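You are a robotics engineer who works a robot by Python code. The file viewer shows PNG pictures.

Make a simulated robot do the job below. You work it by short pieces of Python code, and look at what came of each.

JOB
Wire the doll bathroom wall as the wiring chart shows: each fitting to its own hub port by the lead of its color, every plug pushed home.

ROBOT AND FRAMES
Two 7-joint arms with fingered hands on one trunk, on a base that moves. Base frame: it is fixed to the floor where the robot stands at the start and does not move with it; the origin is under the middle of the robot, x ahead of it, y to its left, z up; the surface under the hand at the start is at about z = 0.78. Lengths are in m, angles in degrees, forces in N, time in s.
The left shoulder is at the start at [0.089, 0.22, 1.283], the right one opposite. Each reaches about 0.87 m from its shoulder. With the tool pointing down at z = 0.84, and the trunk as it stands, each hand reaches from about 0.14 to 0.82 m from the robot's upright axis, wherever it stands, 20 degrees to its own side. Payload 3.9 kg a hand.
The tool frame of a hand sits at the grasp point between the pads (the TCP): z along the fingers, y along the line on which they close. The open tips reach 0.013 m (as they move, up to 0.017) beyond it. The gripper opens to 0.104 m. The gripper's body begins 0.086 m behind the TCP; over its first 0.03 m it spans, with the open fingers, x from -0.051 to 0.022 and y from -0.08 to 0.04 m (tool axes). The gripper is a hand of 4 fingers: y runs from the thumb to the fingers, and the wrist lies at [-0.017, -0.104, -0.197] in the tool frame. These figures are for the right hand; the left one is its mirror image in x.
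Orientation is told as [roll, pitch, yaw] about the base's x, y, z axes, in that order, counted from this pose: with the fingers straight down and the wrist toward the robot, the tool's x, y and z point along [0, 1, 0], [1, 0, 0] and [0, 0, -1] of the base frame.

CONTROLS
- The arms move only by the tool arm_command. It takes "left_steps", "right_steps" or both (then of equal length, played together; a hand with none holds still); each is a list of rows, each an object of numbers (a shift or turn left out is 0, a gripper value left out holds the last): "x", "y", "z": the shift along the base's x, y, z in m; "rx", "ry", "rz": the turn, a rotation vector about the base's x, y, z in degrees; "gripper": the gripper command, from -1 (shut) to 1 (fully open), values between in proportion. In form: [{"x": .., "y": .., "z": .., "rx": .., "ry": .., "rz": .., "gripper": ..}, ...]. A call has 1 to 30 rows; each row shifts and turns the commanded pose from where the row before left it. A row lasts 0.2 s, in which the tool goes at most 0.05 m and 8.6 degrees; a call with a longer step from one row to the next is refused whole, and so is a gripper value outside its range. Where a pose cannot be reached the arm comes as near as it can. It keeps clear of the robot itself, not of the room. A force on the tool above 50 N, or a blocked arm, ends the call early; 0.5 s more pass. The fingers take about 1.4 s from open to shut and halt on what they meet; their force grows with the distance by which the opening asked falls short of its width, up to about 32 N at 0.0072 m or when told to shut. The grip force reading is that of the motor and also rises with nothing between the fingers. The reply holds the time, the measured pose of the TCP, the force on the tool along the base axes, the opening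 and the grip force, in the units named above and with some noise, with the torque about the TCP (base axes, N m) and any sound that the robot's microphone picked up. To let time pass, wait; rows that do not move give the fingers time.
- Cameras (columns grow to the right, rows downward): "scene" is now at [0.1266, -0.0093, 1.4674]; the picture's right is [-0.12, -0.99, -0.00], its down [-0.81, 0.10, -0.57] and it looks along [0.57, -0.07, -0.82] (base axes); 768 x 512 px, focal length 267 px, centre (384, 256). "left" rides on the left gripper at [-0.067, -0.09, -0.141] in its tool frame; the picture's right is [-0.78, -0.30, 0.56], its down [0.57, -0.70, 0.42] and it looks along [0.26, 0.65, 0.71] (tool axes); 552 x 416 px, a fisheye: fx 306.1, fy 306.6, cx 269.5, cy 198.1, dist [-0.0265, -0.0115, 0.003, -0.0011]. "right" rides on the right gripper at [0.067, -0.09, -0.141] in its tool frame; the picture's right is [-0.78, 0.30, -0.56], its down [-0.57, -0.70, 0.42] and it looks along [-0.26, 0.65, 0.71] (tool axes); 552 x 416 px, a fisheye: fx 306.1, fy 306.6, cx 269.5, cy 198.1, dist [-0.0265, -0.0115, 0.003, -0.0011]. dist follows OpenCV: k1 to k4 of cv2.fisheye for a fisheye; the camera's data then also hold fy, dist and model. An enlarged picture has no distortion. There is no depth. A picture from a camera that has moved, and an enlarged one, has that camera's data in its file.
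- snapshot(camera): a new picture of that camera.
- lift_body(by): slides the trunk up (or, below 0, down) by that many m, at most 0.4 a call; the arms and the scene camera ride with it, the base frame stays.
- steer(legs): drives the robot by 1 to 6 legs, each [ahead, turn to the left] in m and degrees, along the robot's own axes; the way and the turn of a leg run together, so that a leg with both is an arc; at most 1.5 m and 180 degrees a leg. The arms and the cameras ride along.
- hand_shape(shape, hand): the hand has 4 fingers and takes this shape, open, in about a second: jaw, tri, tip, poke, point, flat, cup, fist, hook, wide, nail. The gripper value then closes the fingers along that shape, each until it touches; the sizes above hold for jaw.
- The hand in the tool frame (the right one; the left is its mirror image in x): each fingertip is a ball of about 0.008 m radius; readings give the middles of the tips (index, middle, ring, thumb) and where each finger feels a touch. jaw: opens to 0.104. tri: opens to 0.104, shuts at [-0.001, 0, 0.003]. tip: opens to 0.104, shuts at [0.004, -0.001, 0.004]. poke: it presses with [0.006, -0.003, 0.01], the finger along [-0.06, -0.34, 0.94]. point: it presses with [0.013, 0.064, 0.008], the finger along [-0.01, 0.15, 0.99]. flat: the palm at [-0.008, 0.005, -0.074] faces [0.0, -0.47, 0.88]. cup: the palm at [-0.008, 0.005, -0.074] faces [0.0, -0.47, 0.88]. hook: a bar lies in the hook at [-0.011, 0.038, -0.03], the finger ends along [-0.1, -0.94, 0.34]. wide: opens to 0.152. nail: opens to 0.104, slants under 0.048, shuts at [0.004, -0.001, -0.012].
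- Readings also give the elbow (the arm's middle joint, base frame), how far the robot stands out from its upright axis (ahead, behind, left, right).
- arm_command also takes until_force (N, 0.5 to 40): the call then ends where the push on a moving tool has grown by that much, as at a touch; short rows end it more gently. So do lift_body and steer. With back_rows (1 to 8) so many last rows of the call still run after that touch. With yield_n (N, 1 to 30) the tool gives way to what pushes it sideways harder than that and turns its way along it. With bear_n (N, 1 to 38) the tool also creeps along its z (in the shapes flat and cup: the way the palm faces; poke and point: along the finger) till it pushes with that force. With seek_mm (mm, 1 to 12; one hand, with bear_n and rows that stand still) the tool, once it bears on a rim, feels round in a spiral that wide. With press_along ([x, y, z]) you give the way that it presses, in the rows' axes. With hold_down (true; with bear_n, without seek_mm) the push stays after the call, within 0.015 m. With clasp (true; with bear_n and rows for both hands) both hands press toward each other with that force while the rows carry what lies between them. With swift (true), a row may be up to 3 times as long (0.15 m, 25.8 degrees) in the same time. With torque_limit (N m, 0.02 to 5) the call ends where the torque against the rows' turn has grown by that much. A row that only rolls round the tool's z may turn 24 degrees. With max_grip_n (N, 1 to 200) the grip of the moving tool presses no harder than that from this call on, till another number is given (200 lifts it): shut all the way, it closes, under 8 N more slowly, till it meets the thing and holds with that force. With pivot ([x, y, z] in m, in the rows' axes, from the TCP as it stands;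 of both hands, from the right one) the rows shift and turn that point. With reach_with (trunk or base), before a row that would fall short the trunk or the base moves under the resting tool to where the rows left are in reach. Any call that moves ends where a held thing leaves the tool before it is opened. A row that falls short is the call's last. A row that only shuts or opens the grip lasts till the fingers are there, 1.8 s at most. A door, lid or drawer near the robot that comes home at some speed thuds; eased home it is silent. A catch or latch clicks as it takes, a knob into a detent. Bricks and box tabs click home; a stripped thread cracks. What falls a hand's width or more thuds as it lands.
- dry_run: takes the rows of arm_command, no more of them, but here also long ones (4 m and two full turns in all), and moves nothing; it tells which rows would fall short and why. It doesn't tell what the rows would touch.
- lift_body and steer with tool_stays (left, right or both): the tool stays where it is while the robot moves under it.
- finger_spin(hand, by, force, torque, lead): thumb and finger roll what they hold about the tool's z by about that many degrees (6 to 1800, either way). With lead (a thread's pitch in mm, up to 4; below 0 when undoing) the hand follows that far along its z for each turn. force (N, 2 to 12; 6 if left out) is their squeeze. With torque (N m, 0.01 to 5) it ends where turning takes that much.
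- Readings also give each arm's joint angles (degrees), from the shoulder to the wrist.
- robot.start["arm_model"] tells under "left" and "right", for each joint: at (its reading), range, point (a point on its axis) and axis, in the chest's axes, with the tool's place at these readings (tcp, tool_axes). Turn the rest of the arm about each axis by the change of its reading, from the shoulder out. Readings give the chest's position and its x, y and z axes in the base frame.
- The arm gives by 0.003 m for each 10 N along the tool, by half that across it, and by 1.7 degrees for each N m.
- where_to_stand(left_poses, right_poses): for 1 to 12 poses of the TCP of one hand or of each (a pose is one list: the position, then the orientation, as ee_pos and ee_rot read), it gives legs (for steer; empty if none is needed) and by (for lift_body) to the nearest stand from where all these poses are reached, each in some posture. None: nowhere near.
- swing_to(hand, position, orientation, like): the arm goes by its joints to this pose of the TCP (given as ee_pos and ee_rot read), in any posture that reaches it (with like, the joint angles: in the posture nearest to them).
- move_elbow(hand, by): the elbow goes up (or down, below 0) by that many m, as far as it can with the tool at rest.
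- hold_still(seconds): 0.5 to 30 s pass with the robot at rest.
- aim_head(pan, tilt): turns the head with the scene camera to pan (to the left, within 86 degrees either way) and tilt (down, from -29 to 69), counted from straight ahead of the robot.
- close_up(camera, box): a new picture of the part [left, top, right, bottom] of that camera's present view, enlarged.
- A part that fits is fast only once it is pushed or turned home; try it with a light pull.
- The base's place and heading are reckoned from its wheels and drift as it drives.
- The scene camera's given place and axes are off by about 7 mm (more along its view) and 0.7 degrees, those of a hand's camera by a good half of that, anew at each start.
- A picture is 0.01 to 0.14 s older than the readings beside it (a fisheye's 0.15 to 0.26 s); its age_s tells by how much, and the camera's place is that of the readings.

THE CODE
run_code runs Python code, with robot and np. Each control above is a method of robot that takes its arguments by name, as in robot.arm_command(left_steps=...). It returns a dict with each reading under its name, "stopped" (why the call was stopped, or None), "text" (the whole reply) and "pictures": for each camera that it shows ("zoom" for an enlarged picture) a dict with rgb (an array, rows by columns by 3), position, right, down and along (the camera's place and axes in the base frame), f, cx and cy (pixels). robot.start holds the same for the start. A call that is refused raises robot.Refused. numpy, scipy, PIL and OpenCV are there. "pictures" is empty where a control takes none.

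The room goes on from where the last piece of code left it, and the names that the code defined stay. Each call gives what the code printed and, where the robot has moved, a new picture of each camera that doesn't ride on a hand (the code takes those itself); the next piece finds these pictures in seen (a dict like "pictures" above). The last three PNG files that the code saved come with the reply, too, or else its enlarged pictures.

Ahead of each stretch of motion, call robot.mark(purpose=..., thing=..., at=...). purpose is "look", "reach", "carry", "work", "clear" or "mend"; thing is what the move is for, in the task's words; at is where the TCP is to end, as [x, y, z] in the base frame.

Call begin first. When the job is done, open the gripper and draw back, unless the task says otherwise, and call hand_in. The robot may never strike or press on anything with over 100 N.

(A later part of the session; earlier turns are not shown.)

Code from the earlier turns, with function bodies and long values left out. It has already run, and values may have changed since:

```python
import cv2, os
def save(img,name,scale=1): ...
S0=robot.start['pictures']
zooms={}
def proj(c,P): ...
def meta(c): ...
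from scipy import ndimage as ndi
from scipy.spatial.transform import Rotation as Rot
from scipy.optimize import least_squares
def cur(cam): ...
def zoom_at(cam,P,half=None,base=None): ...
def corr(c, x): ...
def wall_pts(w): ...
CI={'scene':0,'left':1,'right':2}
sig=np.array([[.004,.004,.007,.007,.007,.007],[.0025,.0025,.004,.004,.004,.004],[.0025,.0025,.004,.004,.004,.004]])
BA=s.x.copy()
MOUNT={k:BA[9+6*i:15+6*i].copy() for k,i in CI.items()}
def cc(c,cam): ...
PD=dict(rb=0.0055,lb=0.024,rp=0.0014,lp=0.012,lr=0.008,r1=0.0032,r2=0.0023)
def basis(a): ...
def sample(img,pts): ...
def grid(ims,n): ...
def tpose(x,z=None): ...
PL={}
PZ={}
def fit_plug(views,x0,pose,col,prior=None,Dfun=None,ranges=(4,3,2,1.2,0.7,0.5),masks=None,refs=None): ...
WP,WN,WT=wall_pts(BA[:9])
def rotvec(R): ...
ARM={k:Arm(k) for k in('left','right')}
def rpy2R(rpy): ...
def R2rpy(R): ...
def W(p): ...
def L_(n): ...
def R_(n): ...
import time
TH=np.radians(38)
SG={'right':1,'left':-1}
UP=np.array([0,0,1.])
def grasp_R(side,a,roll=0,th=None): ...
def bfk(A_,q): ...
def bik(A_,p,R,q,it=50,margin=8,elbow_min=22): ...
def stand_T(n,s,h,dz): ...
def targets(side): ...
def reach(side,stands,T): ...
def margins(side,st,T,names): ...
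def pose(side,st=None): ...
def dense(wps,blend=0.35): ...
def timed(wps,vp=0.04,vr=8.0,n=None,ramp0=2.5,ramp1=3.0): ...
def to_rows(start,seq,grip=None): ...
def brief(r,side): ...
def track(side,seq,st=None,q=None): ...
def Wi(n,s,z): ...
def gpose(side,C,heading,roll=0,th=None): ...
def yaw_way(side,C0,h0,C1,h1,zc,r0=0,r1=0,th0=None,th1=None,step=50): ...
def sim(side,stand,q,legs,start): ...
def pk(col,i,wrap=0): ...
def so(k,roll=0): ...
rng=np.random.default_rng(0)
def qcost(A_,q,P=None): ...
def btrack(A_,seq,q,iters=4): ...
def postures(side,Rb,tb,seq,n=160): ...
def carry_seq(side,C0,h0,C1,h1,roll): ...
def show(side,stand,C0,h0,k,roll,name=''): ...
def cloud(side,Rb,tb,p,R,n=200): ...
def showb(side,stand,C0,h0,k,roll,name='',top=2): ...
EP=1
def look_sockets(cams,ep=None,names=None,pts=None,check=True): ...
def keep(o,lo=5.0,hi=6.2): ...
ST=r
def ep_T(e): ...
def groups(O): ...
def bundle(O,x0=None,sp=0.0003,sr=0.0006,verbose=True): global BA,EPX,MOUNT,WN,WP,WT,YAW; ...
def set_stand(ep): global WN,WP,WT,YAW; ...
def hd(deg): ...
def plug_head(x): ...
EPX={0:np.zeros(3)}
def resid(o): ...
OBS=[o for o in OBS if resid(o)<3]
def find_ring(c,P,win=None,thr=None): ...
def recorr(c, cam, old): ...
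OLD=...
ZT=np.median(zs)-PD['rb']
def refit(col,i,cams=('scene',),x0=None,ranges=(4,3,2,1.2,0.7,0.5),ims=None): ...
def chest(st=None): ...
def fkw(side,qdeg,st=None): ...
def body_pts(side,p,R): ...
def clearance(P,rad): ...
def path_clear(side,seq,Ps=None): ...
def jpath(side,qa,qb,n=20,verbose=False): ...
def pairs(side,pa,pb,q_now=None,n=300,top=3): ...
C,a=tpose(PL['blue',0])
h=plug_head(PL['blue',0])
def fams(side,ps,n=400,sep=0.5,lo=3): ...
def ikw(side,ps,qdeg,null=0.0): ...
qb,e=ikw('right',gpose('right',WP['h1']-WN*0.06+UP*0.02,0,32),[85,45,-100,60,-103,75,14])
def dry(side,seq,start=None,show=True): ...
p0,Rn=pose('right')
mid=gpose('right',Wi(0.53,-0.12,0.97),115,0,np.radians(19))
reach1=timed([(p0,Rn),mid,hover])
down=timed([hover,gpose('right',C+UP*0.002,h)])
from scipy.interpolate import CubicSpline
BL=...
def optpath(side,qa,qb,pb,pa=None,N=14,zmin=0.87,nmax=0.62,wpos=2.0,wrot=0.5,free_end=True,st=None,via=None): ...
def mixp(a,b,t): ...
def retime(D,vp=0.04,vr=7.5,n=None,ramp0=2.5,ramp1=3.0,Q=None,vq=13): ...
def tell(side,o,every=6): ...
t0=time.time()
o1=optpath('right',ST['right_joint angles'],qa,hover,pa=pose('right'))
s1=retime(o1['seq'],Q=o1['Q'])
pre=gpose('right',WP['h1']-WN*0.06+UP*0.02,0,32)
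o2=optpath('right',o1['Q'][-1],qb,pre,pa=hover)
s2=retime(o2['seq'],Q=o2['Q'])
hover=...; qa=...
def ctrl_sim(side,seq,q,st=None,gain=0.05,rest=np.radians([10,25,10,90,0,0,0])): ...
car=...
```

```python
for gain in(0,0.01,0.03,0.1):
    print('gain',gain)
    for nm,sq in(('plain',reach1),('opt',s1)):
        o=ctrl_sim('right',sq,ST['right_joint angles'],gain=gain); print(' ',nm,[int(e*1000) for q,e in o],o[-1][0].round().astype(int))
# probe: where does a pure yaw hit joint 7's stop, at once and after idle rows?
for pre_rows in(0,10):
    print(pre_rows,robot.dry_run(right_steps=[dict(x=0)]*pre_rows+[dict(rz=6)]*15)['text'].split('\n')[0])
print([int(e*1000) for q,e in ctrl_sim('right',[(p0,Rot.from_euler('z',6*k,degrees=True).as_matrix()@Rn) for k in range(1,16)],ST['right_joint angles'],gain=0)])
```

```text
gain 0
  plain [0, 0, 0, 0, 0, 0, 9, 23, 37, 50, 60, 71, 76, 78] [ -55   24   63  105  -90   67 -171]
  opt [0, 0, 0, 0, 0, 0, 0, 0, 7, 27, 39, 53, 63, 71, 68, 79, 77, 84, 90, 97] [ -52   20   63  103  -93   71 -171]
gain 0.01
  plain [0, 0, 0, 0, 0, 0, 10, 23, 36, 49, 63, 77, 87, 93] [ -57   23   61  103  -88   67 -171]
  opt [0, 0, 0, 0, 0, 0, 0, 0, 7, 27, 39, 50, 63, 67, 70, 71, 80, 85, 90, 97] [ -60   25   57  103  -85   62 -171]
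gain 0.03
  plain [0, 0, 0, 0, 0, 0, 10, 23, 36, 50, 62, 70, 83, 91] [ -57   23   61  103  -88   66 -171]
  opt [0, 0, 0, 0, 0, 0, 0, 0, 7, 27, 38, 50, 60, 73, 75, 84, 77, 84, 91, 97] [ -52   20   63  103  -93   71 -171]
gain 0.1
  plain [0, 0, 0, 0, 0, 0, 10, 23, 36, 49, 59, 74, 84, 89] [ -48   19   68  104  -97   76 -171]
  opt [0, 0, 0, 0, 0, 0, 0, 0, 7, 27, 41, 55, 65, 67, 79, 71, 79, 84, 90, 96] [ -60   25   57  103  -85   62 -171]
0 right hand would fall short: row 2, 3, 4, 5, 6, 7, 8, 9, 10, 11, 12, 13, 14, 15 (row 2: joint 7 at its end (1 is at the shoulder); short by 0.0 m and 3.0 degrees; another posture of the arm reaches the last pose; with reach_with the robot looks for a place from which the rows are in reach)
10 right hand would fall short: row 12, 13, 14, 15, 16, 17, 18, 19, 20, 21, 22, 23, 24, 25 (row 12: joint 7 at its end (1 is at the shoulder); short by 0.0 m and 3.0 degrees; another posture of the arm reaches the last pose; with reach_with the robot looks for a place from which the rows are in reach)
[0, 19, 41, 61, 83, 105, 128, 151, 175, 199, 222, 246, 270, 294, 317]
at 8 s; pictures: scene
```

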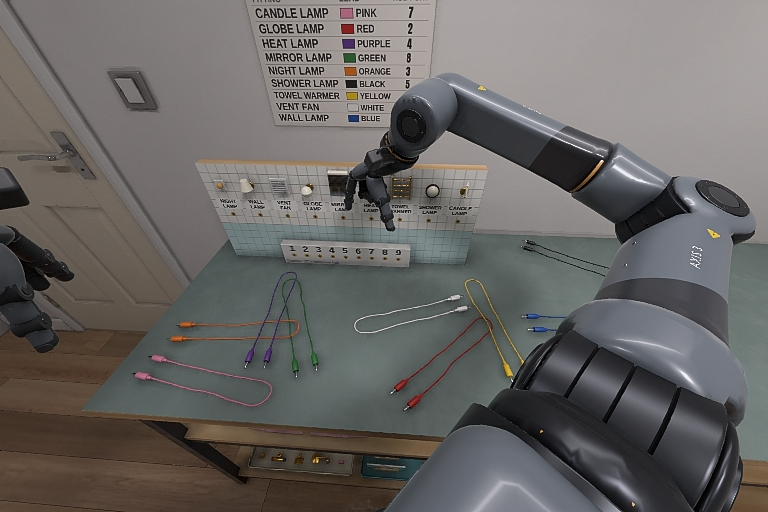

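```python
def optpath(side,qa,qb,pb,pa=None,N=12,zmin=0.87,nmax=0.62,wpos=1.5,wrot=0.5,st=None,via=None,wnull=12,mgn=22,nfev=40,welev=0.0,Q0=None):
    A_=ARM[side]; Rb,tb=chest(st); qa=np.radians(qa);qb=np.radians(qb); s=SG[side]
    ts=np.linspace(0,1,N+1); Q0=qa+(qb-qa)*ts[:,None] if Q0 is None else Q0
    pa=pa or fkw(side,np.degrees(qa),st)[:2]
    line=pa[0]+(pb[0]-pa[0])*ts[:,None]
    if via is not None: line=line+(via-(pa[0]+pb[0])/2)*(4*ts*(1-ts))[:,None]
    bump=np.minimum(1,np.minimum(ts,1-ts)/0.2)
    zl=np.minimum(line[:,2],zmin)*(1-bump)+zmin*bump; nl=np.maximum(line@WN,nmax)*(1-bump)+nmax*bump
    n0=WP['f5']@WN; s0=WP['f5']@WT; loc=BL[:,:3]*[s,1,1]; rad=np.r_[BL[:,3],.07,.06]; at=np.array([s*np.cos(TH),0,np.sin(TH)])
    def F(X):  # X: (m,N*7)
        m_=len(X); Q=np.concatenate([np.tile(qa,(m_,1,1)),X.reshape(m_,N,7)],1); p,R,P,A=bfk(A_,Q.reshape(-1,7))
        J=np.concatenate([np.cross(A,p[:,None]-P),A],2); nv=np.linalg.svd(J,full_matrices=True)[0][:,:,6].reshape(m_,N+1,7)
        sg=np.sign((nv[:,1:]*nv[:,:-1]).sum(-1,keepdims=True)); nm=nv[:,:-1]+nv[:,1:]*sg; nm/=np.linalg.norm(nm,axis=-1,keepdims=True)
        dQ=np.diff(Q,axis=1); nul=nm*(nm*dQ).sum(-1,keepdims=True)
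        pw=(p@Rb.T+tb).reshape(m_,N+1,3); Rw=(Rb@R).reshape(m_,N+1,3,3); Pw=(P@Rb.T+tb).reshape(m_,N+1,7,3)
        B=pw[:,:,None]+np.einsum('mnij,kj->mnki',Rw,loc); B=np.concatenate([B,Pw[:,:,3:4],(Pw[:,:,3:4]+Pw[:,:,5:6])/2],2)
        w=np.stack([B@WN,B@WT,B[...,2]],-1)
        d=np.linalg.norm(np.maximum(np.maximum(np.array([n0-.03,s0-.36,.7])-w,w-np.array([n0+.03,s0+.36,1.07])),0),axis=-1)-rad
        mg=np.degrees(np.minimum(Q-A_.lim[:,0],A_.lim[:,1]-Q)); mg[...,3]=np.minimum(mg[...,3],np.degrees(Q[...,3])-12)
        dR=Rot.from_matrix((Rw[:,1:]@Rw[:,:-1].transpose(0,1,3,2)).reshape(-1,3,3)).as_rotvec()
        ch=(B-tb)@Rb; trunk=np.maximum(0,0.15+rad-np.hypot(ch[...,0],ch[...,1]*0.9))
        r=[dQ*np.sqrt(N)*0.4,np.diff(Q,2,axis=1)*N*0.3,nul*wnull,dR*np.sqrt(N)*wrot,(pw-line)*wpos,np.diff(pw,2,axis=1)*N*1.0,(Rw@at)[...,2]*welev,
           np.maximum(0,zl-pw[...,2])*40,np.maximum(0,pw@WN-nl)*25,np.maximum(0,0.05*bump[:,None]-d)*15,np.maximum(0,ZT+0.05*bump[:,None]+rad*0.6-B[...,2])*15,np.maximum(0,w[...,0]+rad-n0-0.16)*15,trunk*10,
           np.maximum(0,mgn-mg)/mgn*0.6,np.maximum(0,mgn-mg[:,-1])/mgn*1.5,np.maximum(0,6-mg)*0.5,(pw[:,-1]-pb[0])*300,Rot.from_matrix(Rw[:,-1]@pb[1].T).as_rotvec()*80]
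        return np.concatenate([x.reshape(m_,-1) for x in r],1)
    def jac(x): Y=F(np.vstack([x,x+np.eye(len(x))*1e-6])); return ((Y[1:]-Y[0])/1e-6).T
    sol=least_squares(lambda x:F(x[None])[0],Q0[1:].ravel(),jac=jac,max_nfev=nfev)
    Q=np.vstack([qa,sol.x.reshape(N,7)]); cs=CubicSpline(ts,Q); tt=np.linspace(0,1,61); Qd=cs(tt)
    p,R,P,_=bfk(A_,Qd); pw=p@Rb.T+tb; Rw=Rb@R
    e0=pa[0]-pw[0];e1=pb[0]-pw[-1];r0=rotvec(pa[1]@Rw[0].T);r1=rotvec(pb[1]@Rw[-1].T)
    seq=[(pw[i]+e0*(1-t)+e1*t,Rot.from_rotvec(r0*(1-t)+r1*t).as_matrix()@Rw[i]) for i,t in enumerate(tt)]
    return dict(seq=seq,Q=np.degrees(Qd),cost=sol.cost,clear=path_clear(side,seq,P@Rb.T+tb),mg=qcost(A_,Qd.copy()).min(),enderr=np.linalg.norm(e1))
t0=time.time()
hover=gpose('right',C+UP*0.045-a*0.012,h)
qa,e=ikw('right',hover,[-10,128,-87,95,-105,-66,-92])
o1=optpath('right',ST['right_joint angles'],qa,hover,pa=pose('right'),nfev=80); tell('right',o1)
s1=retime(o1['seq'],Q=o1['Q']); print(len(s1)); dry('right',s1); o=ctrl_sim('right',s1,ST['right_joint angles'],gain=0); print([int(e*1000) for q,e in o],o[-1][0].round())
o2=optpath('right',o1['Q'][-1],qb,pre,pa=hover,nfev=80); tell('right',o2)
s2=retime(o2['seq'],Q=o2['Q']); print(len(s2)); dry('right',s1+s2); o=ctrl_sim('right',s2,o[-1][0],gain=0); print([int(e*1000) for q,e in o],o[-1][0].round())
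print(time.time()-t0)
```

```text
cost 2.25 margin 11 {'wall': 0.075, 'lamps': 0.03, 'hub': 0.063, 'room': 0.26, 'table': 0.041}
     [0.599 0.098 1.026] head 136 elev -38 [ -10   94   29  109  -92   72 -161]
     [0.599 0.134 0.98 ] head 132 elev -37 [  -7  103   14  111  -92   56 -151]
     [0.598 0.15  0.939] head 128 elev -33 [  -4  111    0  113  -93   38 -141]
     [0.596 0.147 0.907] head 124 elev -26 [  -2  118  -14  115  -94   20 -133]
     [0.595 0.125 0.884] head 121 elev -18 [  -1  124  -26  117  -95    1 -125]
     [0.596 0.087 0.872] head 119 elev -9 [  -2  129  -38  117  -96  -17 -119]
     [0.598 0.033 0.869] head 115 elev -1 [  -3  132  -49  116  -98  -34 -112]
     [ 0.601 -0.036  0.869] head 112 elev 4 [  -5  134  -60  112 -101  -49 -106]
     [ 0.599 -0.118  0.869] head 107 elev 6 [  -8  135  -69  107 -103  -60  -99]
     [ 0.583 -0.209  0.86 ] head 101 elev 4 [ -12  135  -78  101 -104  -67  -94]
     [ 0.548 -0.305  0.838] head 94 elev 0 [ -17  131  -86   95 -106  -70  -89]
20
right hand would fall short: row 9, 10, 11, 12, 13, 14, 15, 16, 17, 19 (row 9: joint 7 at its end (1 is at the shoulder); short by 0.007 m and 1.0 degrees; another posture of the arm reaches the last pose; with reach_with the robot looks for a place from which the rows are in reach)
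[0, 0, 0, 0, 0, 0, 0, 0, 5, 24, 37, 47, 58, 69, 68, 81, 83, 79, 81, 82] [ -62.   29.   57.  105.  -83.   59. -171.]
cost 3.47 margin 16 {'wall': 0.074, 'lamps': 0.035, 'hub': 0.05, 'room': 0.259, 'table': 0.031}
     [ 0.548 -0.305  0.838] head 94 elev 0 [ -17  131  -86   95 -106  -70  -89]
     [ 0.579 -0.18   0.852] head 92 elev 17 [ -11  131  -76  102 -104  -66  -79]
     [ 0.591 -0.066  0.866] head 88 elev 31 [  -6  129  -66  108 -102  -57  -70]
     [0.592 0.032 0.872] head 79 elev 37 [  -2  123  -56  112 -101  -43  -62]
     [0.591 0.112 0.876] head 69 elev 36 [   3  115  -47  114 -101  -24  -52]
     [0.593 0.174 0.877] head 59 elev 29 [  12  105  -42  113 -103   -3  -42]
     [0.599 0.227 0.876] head 51 elev 20 [  23   94  -41  111 -107   20  -32]
     [0.608 0.272 0.873] head 42 elev 10 [  34   81  -41  105 -112   43  -21]
     [0.618 0.31  0.867] head 32 elev 1 [  46   69  -45   97 -118   63  -10]
     [0.63  0.334 0.853] head 17 elev -4 [  57   56  -51   85 -126   81    1]
     [0.641 0.338 0.838] head 0 elev -0 [  66   42  -58   69 -135   97   12]
26
right hand would fall short: row 6, 7, 8, 9, 10, 11, 12, 13, 14, 15, 16, 17 (row 6: joint 7 at its end (1 is at the shoulder); short by 0.007 m and 1.0 degrees; another posture of the arm reaches the last pose; with reach_with the robot looks for a place from which the rows are in reach)
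[73, 79, 62, 34, 25, 1, 0, 0, 0, 0, 0, 0, 0, 0, 0, 0, 0, 0, 0, 0, 0, 0, 0, 0, 0, 0] [  51.   30.  -29.   73. -163.  107.   -1.]
4.16445779800415
at 8 s; pictures: scene
```

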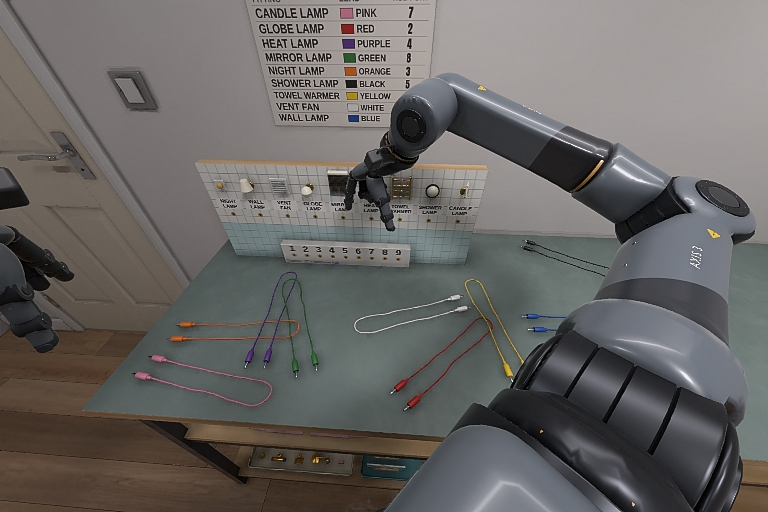

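```python
import inspect
def optpath(side,qa,qb,pb,pa=None,N=12,zmin=0.87,nmax=0.62,wpos=1.5,wrot=0.5,st=None,via=None,wnull=12,mgn=22,nfev=60,welev=0.0,Q0=None,smin=0.05,jitter=0):
    A_=ARM[side]; Rb,tb=chest(st); qa=np.radians(qa);qb=np.radians(qb); s=SG[side]
    ts=np.linspace(0,1,N+1); Q0=qa+(qb-qa)*ts[:,None] if Q0 is None else Q0
    if jitter: Q0=Q0+(4*ts*(1-ts))[:,None]*rng.normal(0,np.radians(jitter),7)
    pa=pa or fkw(side,np.degrees(qa),st)[:2]
    line=pa[0]+(pb[0]-pa[0])*ts[:,None]
    if via is not None: line=line+(via-(pa[0]+pb[0])/2)*(4*ts*(1-ts))[:,None]
    bump=np.minimum(1,np.minimum(ts,1-ts)/0.2)
    zl=np.minimum(line[:,2],zmin)*(1-bump)+zmin*bump; nl=np.maximum(line@WN,nmax)*(1-bump)+nmax*bump
    n0=WP['f5']@WN; s0=WP['f5']@WT; loc=BL[:,:3]*[s,1,1]; rad=np.r_[BL[:,3],.07,.06]; at=np.array([s*np.cos(TH),0,np.sin(TH)])
    def F(X):
        m_=len(X); Q=np.concatenate([np.tile(qa,(m_,1,1)),X.reshape(m_,N,7)],1); p,R,P,A=bfk(A_,Q.reshape(-1,7))
        Qm=((Q[:,1:]+Q[:,:-1])/2).reshape(-1,7); pm,_,Pm,Am=bfk(A_,Qm)
        U,Sv,_=np.linalg.svd(np.concatenate([np.cross(Am,pm[:,None]-Pm),0.25*Am],2),full_matrices=True); nm=U[:,:,6].reshape(m_,N,7); sv=Sv[:,5].reshape(m_,N)
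        sv2=np.linalg.svd(np.concatenate([np.cross(A,p[:,None]-P),0.25*A],2),compute_uv=False)[:,5].reshape(m_,N+1)[:,1:]
        dQ=np.diff(Q,axis=1); nul=nm*(nm*dQ).sum(-1,keepdims=True)
        pw=(p@Rb.T+tb).reshape(m_,N+1,3); Rw=(Rb@R).reshape(m_,N+1,3,3); Pw=(P@Rb.T+tb).reshape(m_,N+1,7,3)
        B=pw[:,:,None]+np.einsum('mnij,kj->mnki',Rw,loc); B=np.concatenate([B,Pw[:,:,3:4],(Pw[:,:,3:4]+Pw[:,:,5:6])/2],2)
        w=np.stack([B@WN,B@WT,B[...,2]],-1)
        d=np.linalg.norm(np.maximum(np.maximum(np.array([n0-.03,s0-.36,.7])-w,w-np.array([n0+.03,s0+.36,1.07])),0),axis=-1)-rad
        mg=np.degrees(np.minimum(Q-A_.lim[:,0],A_.lim[:,1]-Q)); mg[...,3]=np.minimum(mg[...,3],np.degrees(Q[...,3])-12)
        dR=Rot.from_matrix((Rw[:,1:]@Rw[:,:-1].transpose(0,1,3,2)).reshape(-1,3,3)).as_rotvec()
        ch=(B-tb)@Rb; trunk=np.maximum(0,0.15+rad-np.hypot(ch[...,0],ch[...,1]*0.9))
        r=[dQ*np.sqrt(N)*0.3,np.diff(Q,2,axis=1)*N*0.3,nul*wnull,dR*np.sqrt(N)*wrot,(pw-line)*wpos,np.diff(pw,2,axis=1)*N*1.0,(Rw@at)[...,2]*welev,np.maximum(0,1-sv/smin)*2.5,np.maximum(0,1-sv2/smin)*2.5,
           np.maximum(0,zl-pw[...,2])*40,np.maximum(0,pw@WN-nl)*25,np.maximum(0,0.05*bump[:,None]-d)*15,np.maximum(0,ZT+0.05*bump[:,None]+rad*0.6-B[...,2])*15,np.maximum(0,w[...,0]+rad-n0-0.16)*15,trunk*10,
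           np.maximum(0,mgn-mg)/mgn*0.6,np.maximum(0,mgn-mg[:,-1])/mgn*1.5,np.maximum(0,6-mg)*0.5,(pw[:,-1]-pb[0])*300,Rot.from_matrix(Rw[:,-1]@pb[1].T).as_rotvec()*80]
        return np.concatenate([x.reshape(m_,-1) for x in r],1)
    def jac(x): Y=F(np.vstack([x,x+np.eye(len(x))*1e-6])); return ((Y[1:]-Y[0])/1e-6).T
    sol=least_squares(lambda x:F(x[None])[0],Q0[1:].ravel(),jac=jac,max_nfev=nfev,ftol=1e-4)
    Q=np.vstack([qa,sol.x.reshape(N,7)]); cs=CubicSpline(ts,Q); tt=np.linspace(0,1,61); Qd=cs(tt)
    p,R,P,_=bfk(A_,Qd); pw=p@Rb.T+tb; Rw=Rb@R
    e0=pa[0]-pw[0];e1=pb[0]-pw[-1];r0=rotvec(pa[1]@Rw[0].T);r1=rotvec(pb[1]@Rw[-1].T)
    seq=[(pw[i]+e0*(1-t)+e1*t,Rot.from_rotvec(r0*(1-t)+r1*t).as_matrix()@Rw[i]) for i,t in enumerate(tt)]
    o=dict(seq=seq,Q=np.degrees(Qd),cost=sol.cost,clear=path_clear(side,seq,P@Rb.T+tb),mg=qcost(A_,Qd.copy()).min(),enderr=np.linalg.norm(e1))
    o['rows']=retime(seq,Q=o['Q']); sm=ctrl_sim(side,o['rows'],np.degrees(qa),st,gain=0); o['simerr']=max(e for q,e in sm); o['qend']=sm[-1][0]
    return o
def line_(o): return 'cost %.1f mg %.0f rows %d simerr %.3f'%(o['cost'],o['mg'],len(o['rows']),o['simerr']),o['Q'][-1].round().astype(int).tolist(),o['qend'].round().astype(int).tolist(),min(o['clear'].values())
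t0=time.time(); cands=[]
for qs in ([-10,128,-87,95,-105,-66,-92],[-44,16,65,115,88,-73,0],[-51,22,56,93,-76,64,157],[-10,126,-93,115,82,64,65]):
    qa,e=ikw('right',hover,qs)
    for j in(0,35,35):
        o=optpath('right',ST['right_joint angles'],qa,hover,pa=pose('right'),jitter=j); print(line_(o)); cands.append(o)
print(time.time()-t0)
```

```text
('cost 5.0 mg 6 rows 21 simerr 0.000', [15, 133, -107, 95, -120, -60, -85], [19, 133, -109, 96, -122, -59, -84], 0.021)
('cost 6.4 mg 6 rows 33 simerr 0.000', [15, 133, -107, 95, -120, -61, -85], [14, 133, -106, 95, -119, -61, -85], 0.031)
('cost 6.4 mg 6 rows 33 simerr 0.000', [15, 133, -107, 95, -120, -61, -85], [14, 133, -106, 95, -119, -61, -85], 0.031)
('cost 9.6 mg 11 rows 57 simerr 0.000', [-46, 19, 69, 116, 92, -76, 3], [-50, 21, 67, 116, 95, -72, 3], 0.023)
('cost 10.7 mg 5 rows 57 simerr 0.000', [-46, 19, 69, 116, 92, -76, 3], [-51, 21, 67, 116, 96, -71, 3], 0.027)
('cost 9.6 mg 11 rows 57 simerr 0.000', [-46, 19, 69, 116, 92, -76, 3], [-50, 21, 67, 116, 95, -72, 3], 0.022)
('cost 8.6 mg 10 rows 58 simerr 0.000', [-46, 21, 67, 94, -82, 75, 162], [-47, 22, 67, 94, -82, 74, 162], 0.023)
('cost 8.6 mg 10 rows 58 simerr 0.000', [-47, 21, 67, 94, -82, 75, 162], [-47, 22, 67, 94, -82, 74, 162], 0.023)
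('cost 8.6 mg 10 rows 58 simerr 0.000', [-46, 21, 67, 94, -82, 75, 162], [-47, 22, 67, 94, -82, 75, 162], 0.023)
('cost 8.9 mg 11 rows 56 simerr 0.000', [-45, 135, -69, 116, 91, 79, 69], [-46, 135, -69, 116, 91, 79, 69], 0.019)
('cost 10.9 mg 11 rows 59 simerr 0.000', [-3, 133, -101, 116, 76, 65, 71], [-3, 133, -101, 116, 76, 65, 71], 0.022)
('cost 8.9 mg 11 rows 56 simerr 0.000', [-46, 135, -69, 116, 91, 79, 69], [-46, 135, -69, 116, 91, 79, 69], 0.019)
26.692288637161255
at 8 s; pictures: none, as the robot has not moved
```

```python
o1=cands[0]; tell('right',o1); dry('right',o1['rows'])
c2=[]
for qs in ([85,45,-100,60,-103,75,14],):
    qb,e=ikw('right',pre,qs)
    for j in(0,30,30,30):
        o=optpath('right',o1['qend'],qb,pre,pa=hover,jitter=j,welev=0.6); print(line_(o)); c2.append(o)
o2=min(c2,key=lambda o:o['cost']+100*o['simerr']); tell('right',o2); dry('right',o1['rows']+o2['rows'])
```

```text
cost 4.98 margin 6 {'wall': 0.066, 'lamps': 0.021, 'hub': 0.07, 'room': 0.251, 'table': 0.041}
     [0.599 0.098 1.026] head 136 elev -38 [ -10   94   29  109  -92   72 -161]
     [0.595 0.137 0.977] head 130 elev -25 [  -5   94   13  108  -88   59 -150]
     [0.59  0.156 0.936] head 124 elev -21 [   4   94   -1  109  -92   54 -139]
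     [0.593 0.146 0.902] head 119 elev -27 [   8   96   -9  113 -105   55 -127]
     [0.603 0.119 0.877] head 113 elev -36 [   5  102  -11  120 -119   52 -116]
     [0.61  0.091 0.869] head 112 elev -41 [   0  116  -14  125 -129   42 -104]
     [0.612 0.058 0.869] head 117 elev -42 [   4  130  -25  127 -136   25  -94]
     [0.609 0.004 0.87 ] head 123 elev -33 [   9  140  -41  125 -138    1  -88]
     [ 0.606 -0.073  0.868] head 119 elev -18 [  13  141  -62  117 -136  -23  -84]
     [ 0.591 -0.18   0.859] head 107 elev -6 [  15  139  -84  107 -130  -43  -83]
     [ 0.548 -0.305  0.838] head 94 elev -0 [  15  133 -107   95 -120  -60  -85]
every row is in reach
('cost 4.2 mg 13 rows 31 simerr 0.000', [67, 42, -60, 69, -134, 96, 13], [68, 43, -62, 69, -132, 95, 14], 0.031)
('cost 19.7 mg 5 rows 52 simerr 0.000', [92, 44, -103, 66, -101, 78, 22], [95, 43, -108, 66, -97, 75, 22], -0.01)
('cost 4.2 mg 13 rows 31 simerr 0.000', [67, 42, -60, 69, -134, 96, 13], [68, 43, -62, 69, -132, 95, 14], 0.031)
('cost 8.0 mg 5 rows 32 simerr 0.000', [63, 40, -52, 70, -140, 99, 10], [64, 41, -53, 69, -139, 99, 11], 0.031)
cost 4.19 margin 13 {'wall': 0.074, 'lamps': 0.051, 'hub': 0.05, 'room': 0.259, 'table': 0.031}
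     [ 0.548 -0.305  0.838] head 94 elev -0 [  19  133 -109   96 -122  -59  -84]
     [ 0.571 -0.197  0.853] head 99 elev 12 [  18  133  -94  100 -131  -56  -66]
     [ 0.58  -0.089  0.866] head 102 elev 22 [  19  129  -79  104 -138  -51  -49]
     [0.578 0.019 0.872] head 102 elev 31 [  21  121  -67  106 -145  -43  -34]
     [0.575 0.129 0.879] head 97 elev 39 [  26  107  -59  106 -150  -32  -21]
     [0.574 0.239 0.886] head 87 elev 45 [  34   92  -57  103 -151  -18  -14]
     [0.58  0.335 0.886] head 70 elev 43 [  41   77  -57  100 -148    2  -11]
     [0.595 0.393 0.88 ] head 53 elev 32 [  49   66  -57   96 -143   27   -7]
     [0.613 0.409 0.869] head 38 elev 18 [  56   58  -56   90 -138   52   -2]
     [0.629 0.388 0.853] head 21 elev 6 [  62   50  -58   81 -135   75    5]
     [0.641 0.338 0.838] head 0 elev -0 [  67   42  -60   69 -134   96   13]
every row is in reach
at 8 s; pictures: scene
```

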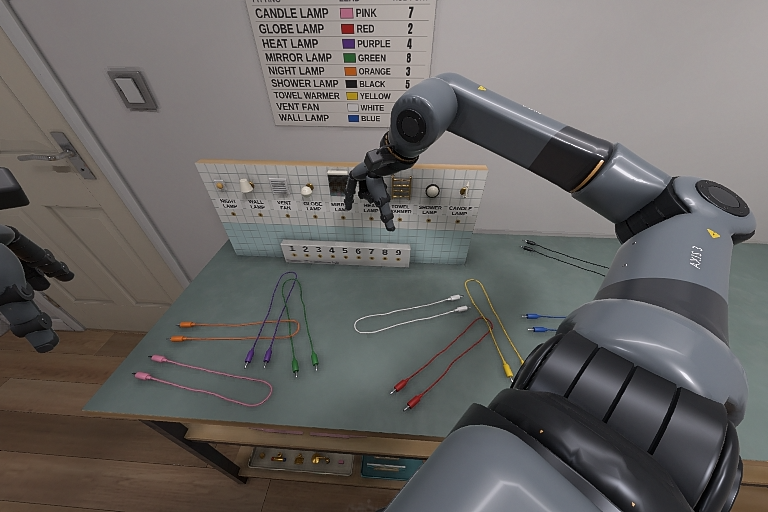

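```python
CMD={'right':pose('right'),'left':pose('left')}
def go(side,seq,grip=None,still=0,quiet=False,**kw):
    global ST
    rows=to_rows(CMD[side],seq,grip)+[dict(x=0.0)]*still
    nch=int(np.ceil(len(rows)/30)); sz=int(np.ceil(len(rows)/nch))
    for i in range(0,len(rows),sz):
        r=robot.arm_command(**{side+'_steps':rows[i:i+sz]},**kw); ST=r
        if r['stopped']: break
    CMD[side]=pose(side) if r['stopped'] else (seq[-1] if len(seq) else CMD[side])
    if not quiet: brief(r,side)
    p,R=pose(side); 
    if not quiet: print('    off cmd mm',((p-CMD[side][0])*1000).round(1),'deg',np.degrees(rotvec(R@CMD[side][1].T)).round(2))
    return r
robot.mark(purpose='reach',thing='blue lead plug',at=hover[0].round(3).tolist())
r=go('right',o1['rows'],grip=-0.55,still=1); print(r['right_fingertips'],list(r['pictures']))
b=cur('right'); save(b['rgb'],'a.png',1.5)
```

```text
t 13.0 stop None | right [0.376, -0.503, 0.8397] [38.3, 0.0, -20.2] F [-0.5, 0.8, -0.4] open 0.0244 grip 0.1 q [13.2, 132.4, -106.0, 94.9, -119.1, -61.7, -84.8]
    ["right joints allow a turn about the tool's z of: [50.0, -100.0]"]
    off cmd mm [ 0.3 -1.2  1.6] deg [ 0.28 -0.1   0.15]
[[0.0078, 0.0171, 0.0045], [-0.0111, -0.0048, -0.0463], [-0.0294, -0.0068, -0.0535], [-0.0002, -0.0204, 0.0031]] []
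at 13 s; pictures: scene, a.png
```

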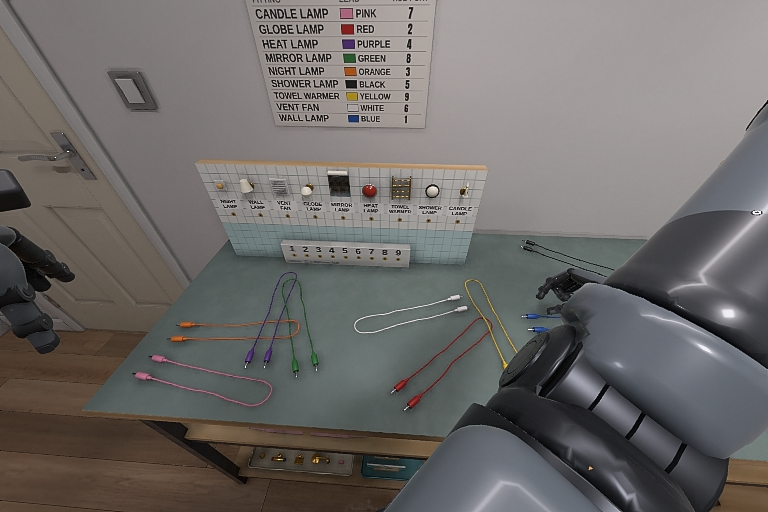

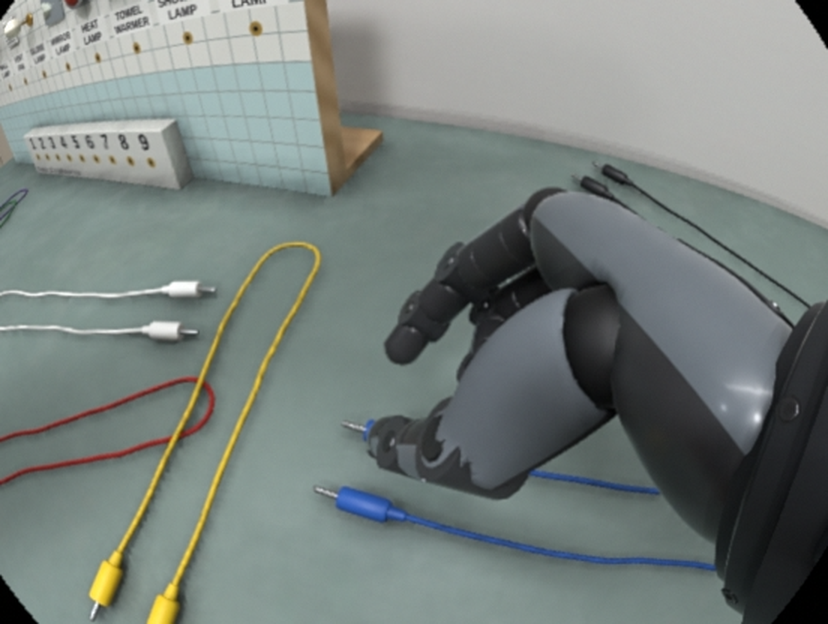

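```python
o3=look_sockets(['right']); OBS+=keep(o3,4.8,6.3); bundle(OBS)
c=cc(cur('right'),'right'); pt,Rt=pose('right')
print('cam in tool',Rt.T@(c['position']-pt))
tips=pt+np.array(ST['right_fingertips'])@Rt.T
z=cc(zoom_at('right',(tips[0]+tips[3])/2,half=60,base=c),'right'); im=z['rgb'].copy()
def circle(im,c,P,r,col=(255,255,0)):
    v=P-c['position']; _,e1,e2=basis(v); pts=proj(c,np.array([P+r*(e1*np.cos(t)+e2*np.sin(t)) for t in np.linspace(0,6.283,40)]))
    cv2.polylines(im,[((pts-0.5)*8).astype(np.int32)],True,col,1,cv2.LINE_AA,3)
circle(im,z,tips[0],0.008);circle(im,z,tips[3],0.008); save(im,'a.png',1.5)
ims=[]
for col,i in(('blue',1),('white',1),('white',0),('yellow',0)):
    xs,inl=refit(col,i,('scene',)); xr,inl2=refit(col,i,('right',),ims=ims)
    x2,inl3=fit_plug([cc(zoom_at(cam,tpose(xs)[0],base=cc(cur(cam),cam)),cam) for cam in('scene','right')],np.r_[xs,ZT+PD['rb']],lambda x:tpose(x,x[3]),col)
    print(col,i,xs,inl,xr,inl2,'both',x2,inl3)
save(grid(ims,4),'b.png')
```

```text
wall -24.095 [0.7315 0.1871 0.9306 0.0756 0.7077 0.187  0.8131 0.0378] 
  sd [0.0016 0.001  0.0011 0.0001 0.0016 0.001  0.0012 0.0001]
mounts
 [[ 0.0041  0.0077  0.0059  0.004  -0.0025 -0.    ]
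 [ 0.0024  0.0001  0.0021 -0.0016  0.0119  0.0035]
 [-0.0063  0.0017  0.0013  0.0063 -0.0005  0.0011]] 
 sd
 [[0.0009 0.001  0.0013 0.0011 0.0012 0.001 ]
 [0.001  0.0012 0.0013 0.0014 0.0013 0.0014]
 [0.001  0.0007 0.0014 0.0012 0.0011 0.0011]]
stands [[-0.0006 -0.0001 -0.0003]]
rms px 0.16724502499808325 max 0.6431896236307829
view offsets mm/mrad
   0 scene 18 [-0.06 -0.01  0.05  0.09 -0.27  0.11]
   1 scene 18 [ 0.07  0.03 -0.06 -0.05  0.16 -0.12]
   1 left 10 [-0.21  0.06 -0.25 -0.15  0.1  -0.21]
   1 right 16 [ 0.3   0.75 -0.21 -0.97  1.79  0.14]
   1 scene 18 [ 0.05 -0.06  0.08  0.08  0.25 -0.08]
   1 left 7 [-0.01  0.34  0.09 -0.29 -0.44  1.07]
   1 right 13 [ 0.07 -0.39  0.57  0.56 -0.23  0.19]
   1 right 8 [-0.18 -0.02  0.15  0.08  0.09 -0.09]
cam in tool [ 0.0703 -0.0929 -0.1371]
blue 1 [ 0.3443 -0.4702  1.2171] [0.73] [ 0.3437 -0.4762  1.2165] [0.8] both [ 0.3452 -0.4754  1.2119  0.7885] [0.49, 0.82]
white 1 [ 0.4568 -0.3399 -1.5991] [0.38] [ 0.4545 -0.3407 -1.5237] [0.4] both [ 0.4569 -0.3401 -1.624   0.7919] [0.29, 0.45]
white 0 [ 0.4931 -0.3425 -1.6495] [0.55] [ 0.4934 -0.3454 -1.6221] [0.44] both [ 0.4951 -0.3442 -1.6191  0.7906] [0.44, 0.42]
yellow 0 [ 0.2904 -0.3344  2.5631] [0.13] [ 0.2909 -0.3457  2.8294] [0.87] both [ 0.2885 -0.3306  2.576   0.7946] [0.09, 0.13]
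at 13 s; pictures: rings.png, a.png, b.png
```

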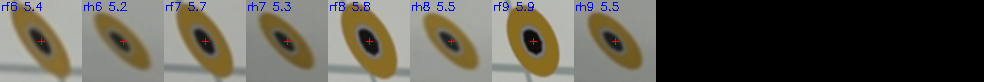

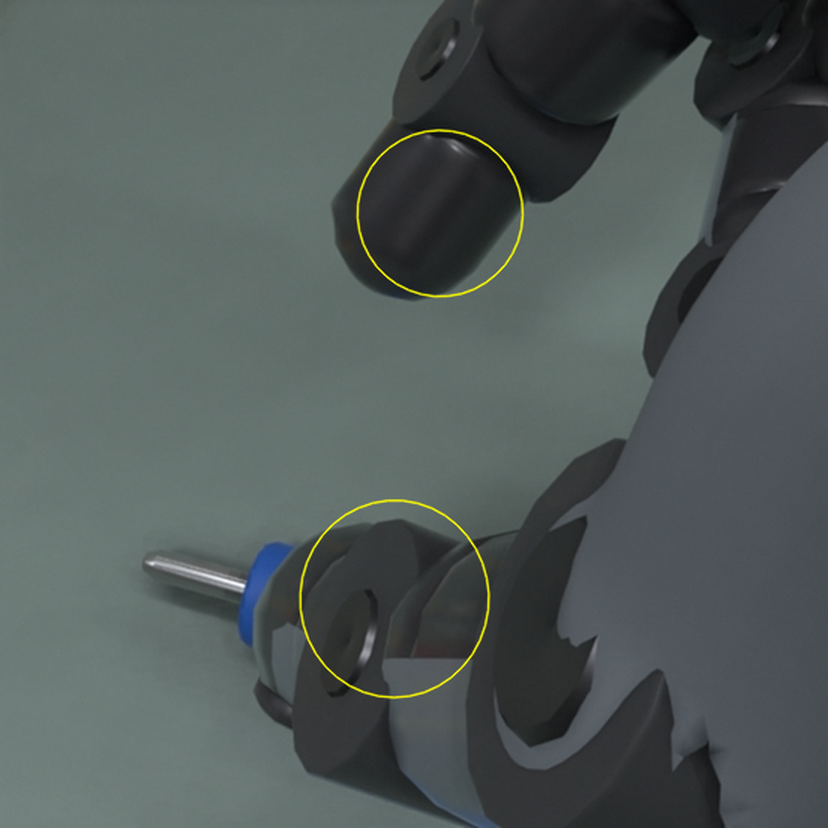

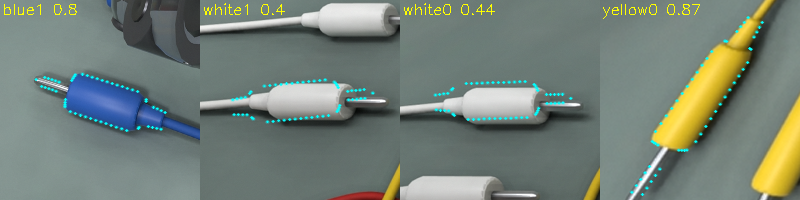

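```python
def tool_cam(c,p,R):
    d=dict(c); d['position']=R.T@(c['position']-p)
    for k in('right','down','along'): d[k]=R.T@c[k]
    return d
NOM={s:tool_cam(meta(S0[s]),np.array(robot.start[s+'_ee_pos']),rpy2R(robot.start[s+'_ee_rot'])) for s in SG}
print(NOM['right']); print(tool_cam(meta(cur('right')),*pose('right')))
def hand_view(c,side,mount=None):
    d=dict(c)
    for k in('position','right','down','along'): d[k]=NOM[side][k]
    return corr(d,MOUNT[side] if mount is None else mount)
def fit_ball(c,P0,dirs,r0=0.008,rng_=0.004):
    """circle fit to the outline of a fingertip over the image directions dirs (deg); returns the ray's pixel, the radius (m) and the points"""
    img=ndi.gaussian_filter(c['rgb'].astype(float),(1,1,0)); v=P0-c['position']; dist=np.linalg.norm(v); v/=dist
    e1=c['right']-v*(c['right']@v);e1/=np.linalg.norm(e1);e2=np.cross(v,e1); pts=[]
    for t in np.radians(dirs):
        rr=np.linspace(r0-rng_,r0+rng_,161); Q=P0+rr[:,None]*(e1*np.cos(t)+e2*np.sin(t)); S=sample(img,proj(c,Q)).mean(1)
        g=S[6:]-S[:-6]; j=np.argmax(g)+3; pts.append([rr[j]*np.cos(t),rr[j]*np.sin(t)])
    pts=np.array(pts); s=least_squares(lambda x:np.r_[(np.hypot(*(pts-x[:2]).T)-x[2])/2e-4,(x[2]-0.008)/5e-4],[0,0,r0],loss='soft_l1',x_scale=1e-3)
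    return P0+e1*s.x[0]+e2*s.x[1],s.x,P0+pts[:,:1]*e1+pts[:,1:]*e2
ims=[];half=np.r_[MOUNT['right'][0]/2,MOUNT['right'][1:]]
znow=zoom_at('right',(tips[0]+tips[3])/2,half=60,base=c)
T0=np.array(robot.start['right_fingertips']); TIPOBS=[]
for z,P,dirs in[(zooms['t3'],T0[0],np.arange(60,200,7)),(zooms['t3'],T0[1],np.arange(60,200,7)),(zooms['t2'],T0[3],np.arange(160,215,4)),(zooms['t5'],np.array([0.0115,0.058,0.0024]),np.arange(60,200,7)),(znow,np.array(ST['right_fingertips'][0]),np.arange(40,200,7)),(znow,np.array(ST['right_fingertips'][3]),np.arange(170,270,5))]:
    v=hand_view(z,'right',half); Pv,x,pts=fit_ball(v,P,dirs); im=v['rgb'].copy(); circle(im,v,P,0.008); circle(im,v,Pv,x[2],(0,255,0))
    for q in proj(v,pts): cv2.circle(im,(int(q[0]),int(q[1])),1,(255,0,0),-1)
    u=proj(v,P)[0]; ims.append(cv2.getRectSubPix(im,(260,260),(float(u[0]),float(u[1])))); print(P,(x*1000).round(2))
save(grid(ims,3),'a.png',1.3)
```

```text
{'position': array([ 0.0656, -0.0891, -0.1399]), 'right': array([-0.7763,  0.2984, -0.5552]), 'down': array([-0.5733, -0.7005,  0.4251]), 'along': array([-0.2621,  0.6483,  0.7148]), 'f': 306.1, 'cx': 269.5, 'cy': 198.1, 'fy': 306.6, 'dist': array([-0.0265, -0.0115,  0.003 , -0.0011]), 'model': 'fisheye', 'age_s': 0.224}
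{'position': array([ 0.0667, -0.0907, -0.1423]), 'right': array([-0.7751,  0.2972, -0.5577]), 'down': array([-0.5737, -0.7007,  0.424 ]), 'along': array([-0.2648,  0.6486,  0.7136]), 'f': 306.1, 'cx': 269.5, 'cy': 198.1, 'fy': 306.6, 'dist': array([-0.0265, -0.0115,  0.003 , -0.0011]), 'model': 'fisheye', 'age_s': 0.208}
[0.0127 0.0581 0.0024] [-0.25  2.26  7.33]
[-0.0112  0.06    0.0039] [-0.6   2.55  7.46]
[ 0.     -0.0597  0.0006] [-0.74  2.54  8.43]
[0.0115 0.058  0.0024] [-1.28  2.43  7.56]
[0.0078 0.0171 0.0045] [-0.11  0.66  7.56]
[-0.0002 -0.0204  0.0031] [-0.06  2.18  8.52]
at 13 s; pictures: a.png
```

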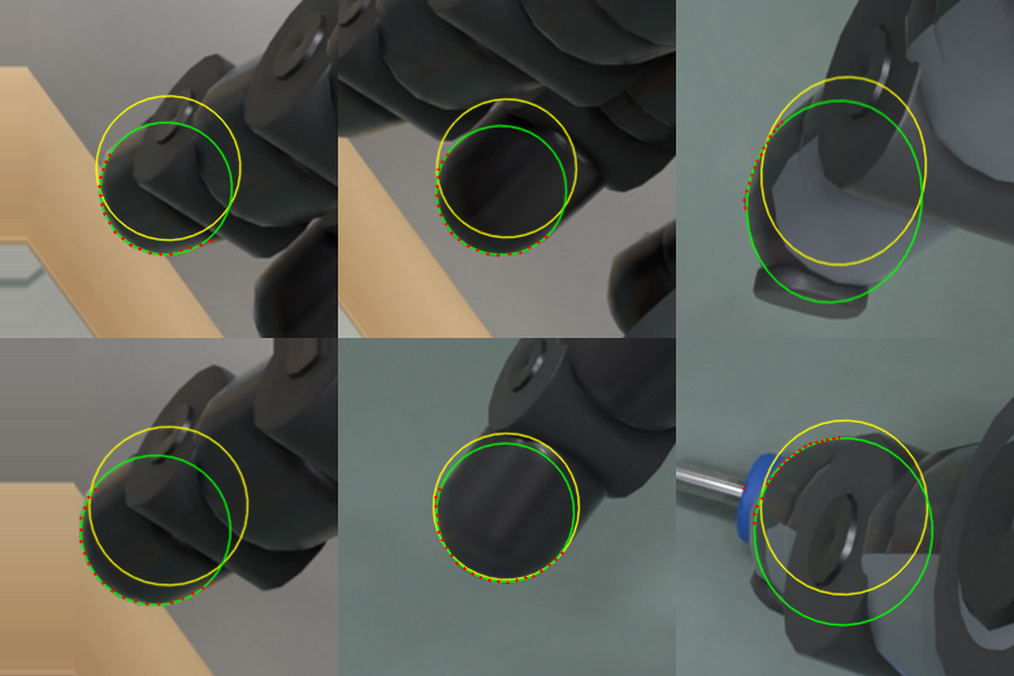

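```python
print(NOM['left'])
def orth(M): U,_,V=np.linalg.svd(M); return U@V
Rn_=orth(np.array([[-0.7757,0.2978,-0.5565],[-0.5735,-0.7006,0.4245],[-0.2635,0.6485,0.7142]]).T)
NOM={'right':dict(position=np.array([0.0667,-0.090,-0.141]),right=Rn_[:,0],down=Rn_[:,1],along=Rn_[:,2]),
     'left':dict(position=np.array([-0.0667,-0.090,-0.141]),right=Rn_[:,0]*[1,-1,-1],down=Rn_[:,1]*[-1,1,1],along=Rn_[:,2]*[-1,1,1])}
def cam_pose(c,side):
    """the tool's pose as implied by the hand camera's given place"""
    Rc=orth(np.stack([c['right'],c['down'],c['along']],1)); Rn=np.stack([NOM[side][k] for k in('right','down','along')],1); R=Rc@Rn.T
    return np.array(c['position'])-R@NOM[side]['position'],R
TIPOBS=[]
def add_tip(side,z,P,dirs,mount,ims):
    v=hand_view(z,side,mount); Pv,x,pts=fit_ball(v,P,dirs); TIPOBS.append((side,meta(z),np.array(P),proj(v,Pv)[0]))
    im=v['rgb'].copy(); circle(im,v,P,0.008); circle(im,v,Pv,x[2],(0,255,0)); u=proj(v,P)[0]; ims.append(cv2.getRectSubPix(im,(220,220),(float(u[0]),float(u[1])))); print(side,P,(x*1000).round(2))
m0=np.r_[-0.0019,0,0,MOUNT['right'][3:]]; ims=[]
for z,P,dirs in[(zooms['t3'],T0[0],np.arange(60,200,7)),(zooms['t3'],T0[1],np.arange(60,200,7)),(zooms['t2'],T0[3],np.arange(165,220,4)),(zooms['t5'],np.array([0.0115,0.058,0.0024]),np.arange(60,200,7)),(znow,np.array(ST['right_fingertips'][0]),np.arange(40,200,7)),(znow,np.array(ST['right_fingertips'][3]),np.arange(170,270,5))]:
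    add_tip('right',z,P,dirs,m0,ims)
def bundle(O,verbose=True,last=6):
    global BA,MOUNT,EPX,VOFF
    G=groups(O); ne=max(g[0] for g in G); ng=len(G)
    sv=np.array([[.0005]*3+[.001]*3 if g[1]=='scene' else [.0025]*3+[.004]*3 for g in G])
    def un(x): return x[:9],x[9:27].reshape(3,6),np.vstack([np.zeros(3),x[27:27+3*ne].reshape(-1,3)]),x[27+3*ne:].reshape(-1,6)
    def gres(g,pts,m,e,vv):
        ep,cam,c,ks,xy,fs=g; c2=corr(c,m[CI[cam]]+vv); Re,te=ep_T(e[ep]); P=np.array([pts[k] for k in ks])@Re.T+te-c2['position']
        return ((np.stack([P@c2['right'],P@c2['down']],1)/(P@c2['along'])[:,None]-xy)*fs[:,None]/0.4).ravel()
    def f(x):
        w,m,e,v=un(x); pts,_,_=wall_pts(w); r=[gres(g,pts,m,e,vv) for g,vv in zip(G,v)]
        for side,c,P,uv in TIPOBS:
            hv=hand_view(c,side,m[CI[side]]); r.append((proj(hv,P)[0]-uv)*((P-hv['position'])@hv['along'])/hv['f']/0.0006)
        return np.concatenate(r+[(m/sig).ravel(),(e[1:]/[0.02,0.02,0.03]).ravel(),(v/sv).ravel()])
    x=np.r_[BA[:27],np.array([EPX.get(i,np.zeros(3)) for i in range(1,ne+1)]).ravel(),np.zeros(6*ng)]
    s=least_squares(f,x,x_scale=1e-3,loss='soft_l1',max_nfev=25); w,m,e,v=un(s.x)
    BA=s.x[:27].copy(); MOUNT={k:m[i].copy() for k,i in CI.items()}; EPX={i:e[i] for i in range(ne+1)}; set_stand(EP); VOFF=v
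    if verbose:
        sd=np.sqrt(np.diag(np.linalg.inv(s.jac.T@s.jac))); n=sum(len(g[3]) for g in G)*2
        print('wall',np.degrees(w[0]).round(3),w[1:].round(5),'\n  sd',sd[1:9]); print('mounts\n',m); print('stands',e[1:]); print('rms px',np.sqrt((s.fun[:n]**2).mean())*0.4,'max',np.abs(s.fun[:n]).max()*0.4,'tips mm',(s.fun[n:n+2*len(TIPOBS)]*0.6).round(1))
        print('view offsets mm/mrad'); [print('  ',g[0],g[1],len(g[3]),(vv*1000).round(2)) for g,vv in list(zip(G,v))[-last:]]
bundle(OBS,last=12)
pc_,Rc_=cam_pose(cur('right'),'right'); print('cam-implied',pc_,R2rpy(Rc_),'reading',pose('right')[0],ST['right_ee_rot'],'cmd',CMD['right'][0],R2rpy(CMD['right'][1]),'fk',fkw('right',ST['right_joint angles'])[0])
```

```text
{'position': array([-0.066 , -0.0907, -0.14  ]), 'right': array([-0.7743, -0.2945,  0.5602]), 'down': array([ 0.5729, -0.7022,  0.4228]), 'along': array([0.2687, 0.6483, 0.7123]), 'f': 306.1, 'cx': 269.5, 'cy': 198.1, 'fy': 306.6, 'dist': array([-0.0265, -0.0115,  0.003 , -0.0011]), 'model': 'fisheye', 'age_s': 0.238}
right [0.0127 0.0581 0.0024] [0.69 0.12 7.24]
right [-0.0112  0.06    0.0039] [0.74 0.56 7.49]
right [ 0.     -0.0597  0.0006] [-0.35  2.03  8.37]
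right [0.0115 0.058  0.0024] [-0.23  0.19  7.62]
right [0.0078 0.0171 0.0045] [ 0.82 -0.98  7.57]
right [-0.0002 -0.0204  0.0031] [0.42 0.48 8.  ]
wall -24.042 [0.7361 0.188  0.931  0.076  0.7123 0.1879 0.8128 0.038 ] 
  sd [0.0021 0.0019 0.002  0.0003 0.0022 0.0019 0.0023 0.0001]
mounts
 [[ 0.004   0.005   0.0048  0.0045 -0.0031 -0.0007]
 [ 0.0006 -0.0017  0.0014 -0.0014  0.009   0.0018]
 [-0.0024 -0.0001  0.0025  0.0066 -0.0001 -0.0001]]
stands [[-0.001  -0.0001 -0.0002]]
rms px 0.15356005734620404 max 0.6560438321103732 tips mm [-0.2 -0.1 -0.1 -0.3  0.5 -0.7  0.7 -0.1 -0.5  1.4 -0.1  0.4]
view offsets mm/mrad
   0 scene 18 [-0.01 -0.04  0.18  0.35 -0.14  0.06]
   0 left 17 [ 0.02 -2.36  0.8  -0.44  2.38  0.6 ]
   0 right 18 [-1.1  -0.41 -1.2   0.55 -0.48  0.16]
   0 scene 18 [ 0.04  0.04 -0.35  0.1  -0.04  0.05]
   1 scene 18 [ 0.05 -0.01 -0.21  0.04 -0.03 -0.1 ]
   1 left 10 [-0.1  -0.   -0.87 -0.51  1.14 -0.44]
   1 right 16 [-0.68  0.87 -1.21 -0.3   1.72  0.45]
   1 scene 18 [-0.03  0.06  0.46 -0.43  0.15 -0.03]
   1 left 7 [ 0.65  0.3   0.59 -0.37  0.52  1.59]
   1 right 13 [-0.91 -0.    0.37  1.09 -1.25  0.61]
   1 right 8 [-1.59 -0.24  0.42  1.35 -0.75 -0.55]
cam-implied [ 0.375  -0.5037  0.8407] [ 38.2215  -0.0007 -20.2361] reading [ 0.376  -0.503   0.8397] [38.3, 0.0, -20.2] cmd [ 0.3757 -0.5018  0.8381] [ 38.       0.     -20.3527] fk [ 0.3758 -0.5034  0.8399]
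at 13 s; pictures: none, as the robot has not moved
```

```python
ims=[];zs=[]
bs=cc(cur('scene'),'scene')
for col,i in[('orange',0),('pink',1),('purple',1),('green',0),('green',1),('red',0),('red',1),('blue',0)]:
    v0=recorr(PZ[col,i],'scene',OLD['scene']); Re,te=ep_T(EPX[1]); v0=dict(v0,position=Re@v0['position']+te,right=Re@v0['right'],down=Re@v0['down'],along=Re@v0['along'])
    v1=cc(zoom_at('scene',tpose(PL[col,i])[0],base=bs),'scene')
    x,_=fit_plug([v1],PL[col,i],tpose,col)
    x2,inl=fit_plug([v0,v1],np.r_[x,ZT+PD['rb'],PD['rb'],PD['lb'],PD['lp']],lambda x:tpose(x,x[3]),col,Dfun=lambda x:dict(PD,rb=x[4],lb=x[5],lp=x[6]),prior=lambda x:(x[4:7]-[.0058,.024,.013])/[.001,.002,.001])
    print(col,i,x2,inl); zs.append(x2[3]); PL[col,i]=x2[:3]
print('plug axis below hub ports',WP['h1'][2]-np.array(zs))
```

```text
orange 0 [0.6442 0.2843 1.2307 0.7899 0.0057 0.0238 0.0129] [0.82, 0.82]
pink 1 [0.5362 0.3434 1.0015 0.7902 0.0058 0.0235 0.0145] [1.0, 0.91]
purple 1 [0.4934 0.1091 2.834  0.7917 0.0057 0.0236 0.0131] [0.82, 0.82]
green 0 [ 0.4508  0.0576 -3.1207  0.7921  0.0057  0.0235  0.013 ] [0.82, 0.84]
green 1 [ 0.4515  0.0181 -3.1141  0.7918  0.0058  0.0235  0.0131] [0.82, 0.84]
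red 0 [ 0.3397 -0.1278  1.8826  0.7957  0.0057  0.022   0.0133] [0.82, 0.76]
red 1 [ 0.3035 -0.1389  1.8782  0.7978  0.0057  0.0222  0.0133] [0.78, 0.71]
blue 0 [ 0.3825 -0.4884  1.2179  0.7907  0.0057  0.0238  0.0132] [0.82, 0.62]
plug axis below hub ports [0.0229 0.0226 0.0212 0.0207 0.021  0.0172 0.015  0.0221]
at 13 s; pictures: 346_zoom.png, 347_zoom.png, 348_zoom.png
```

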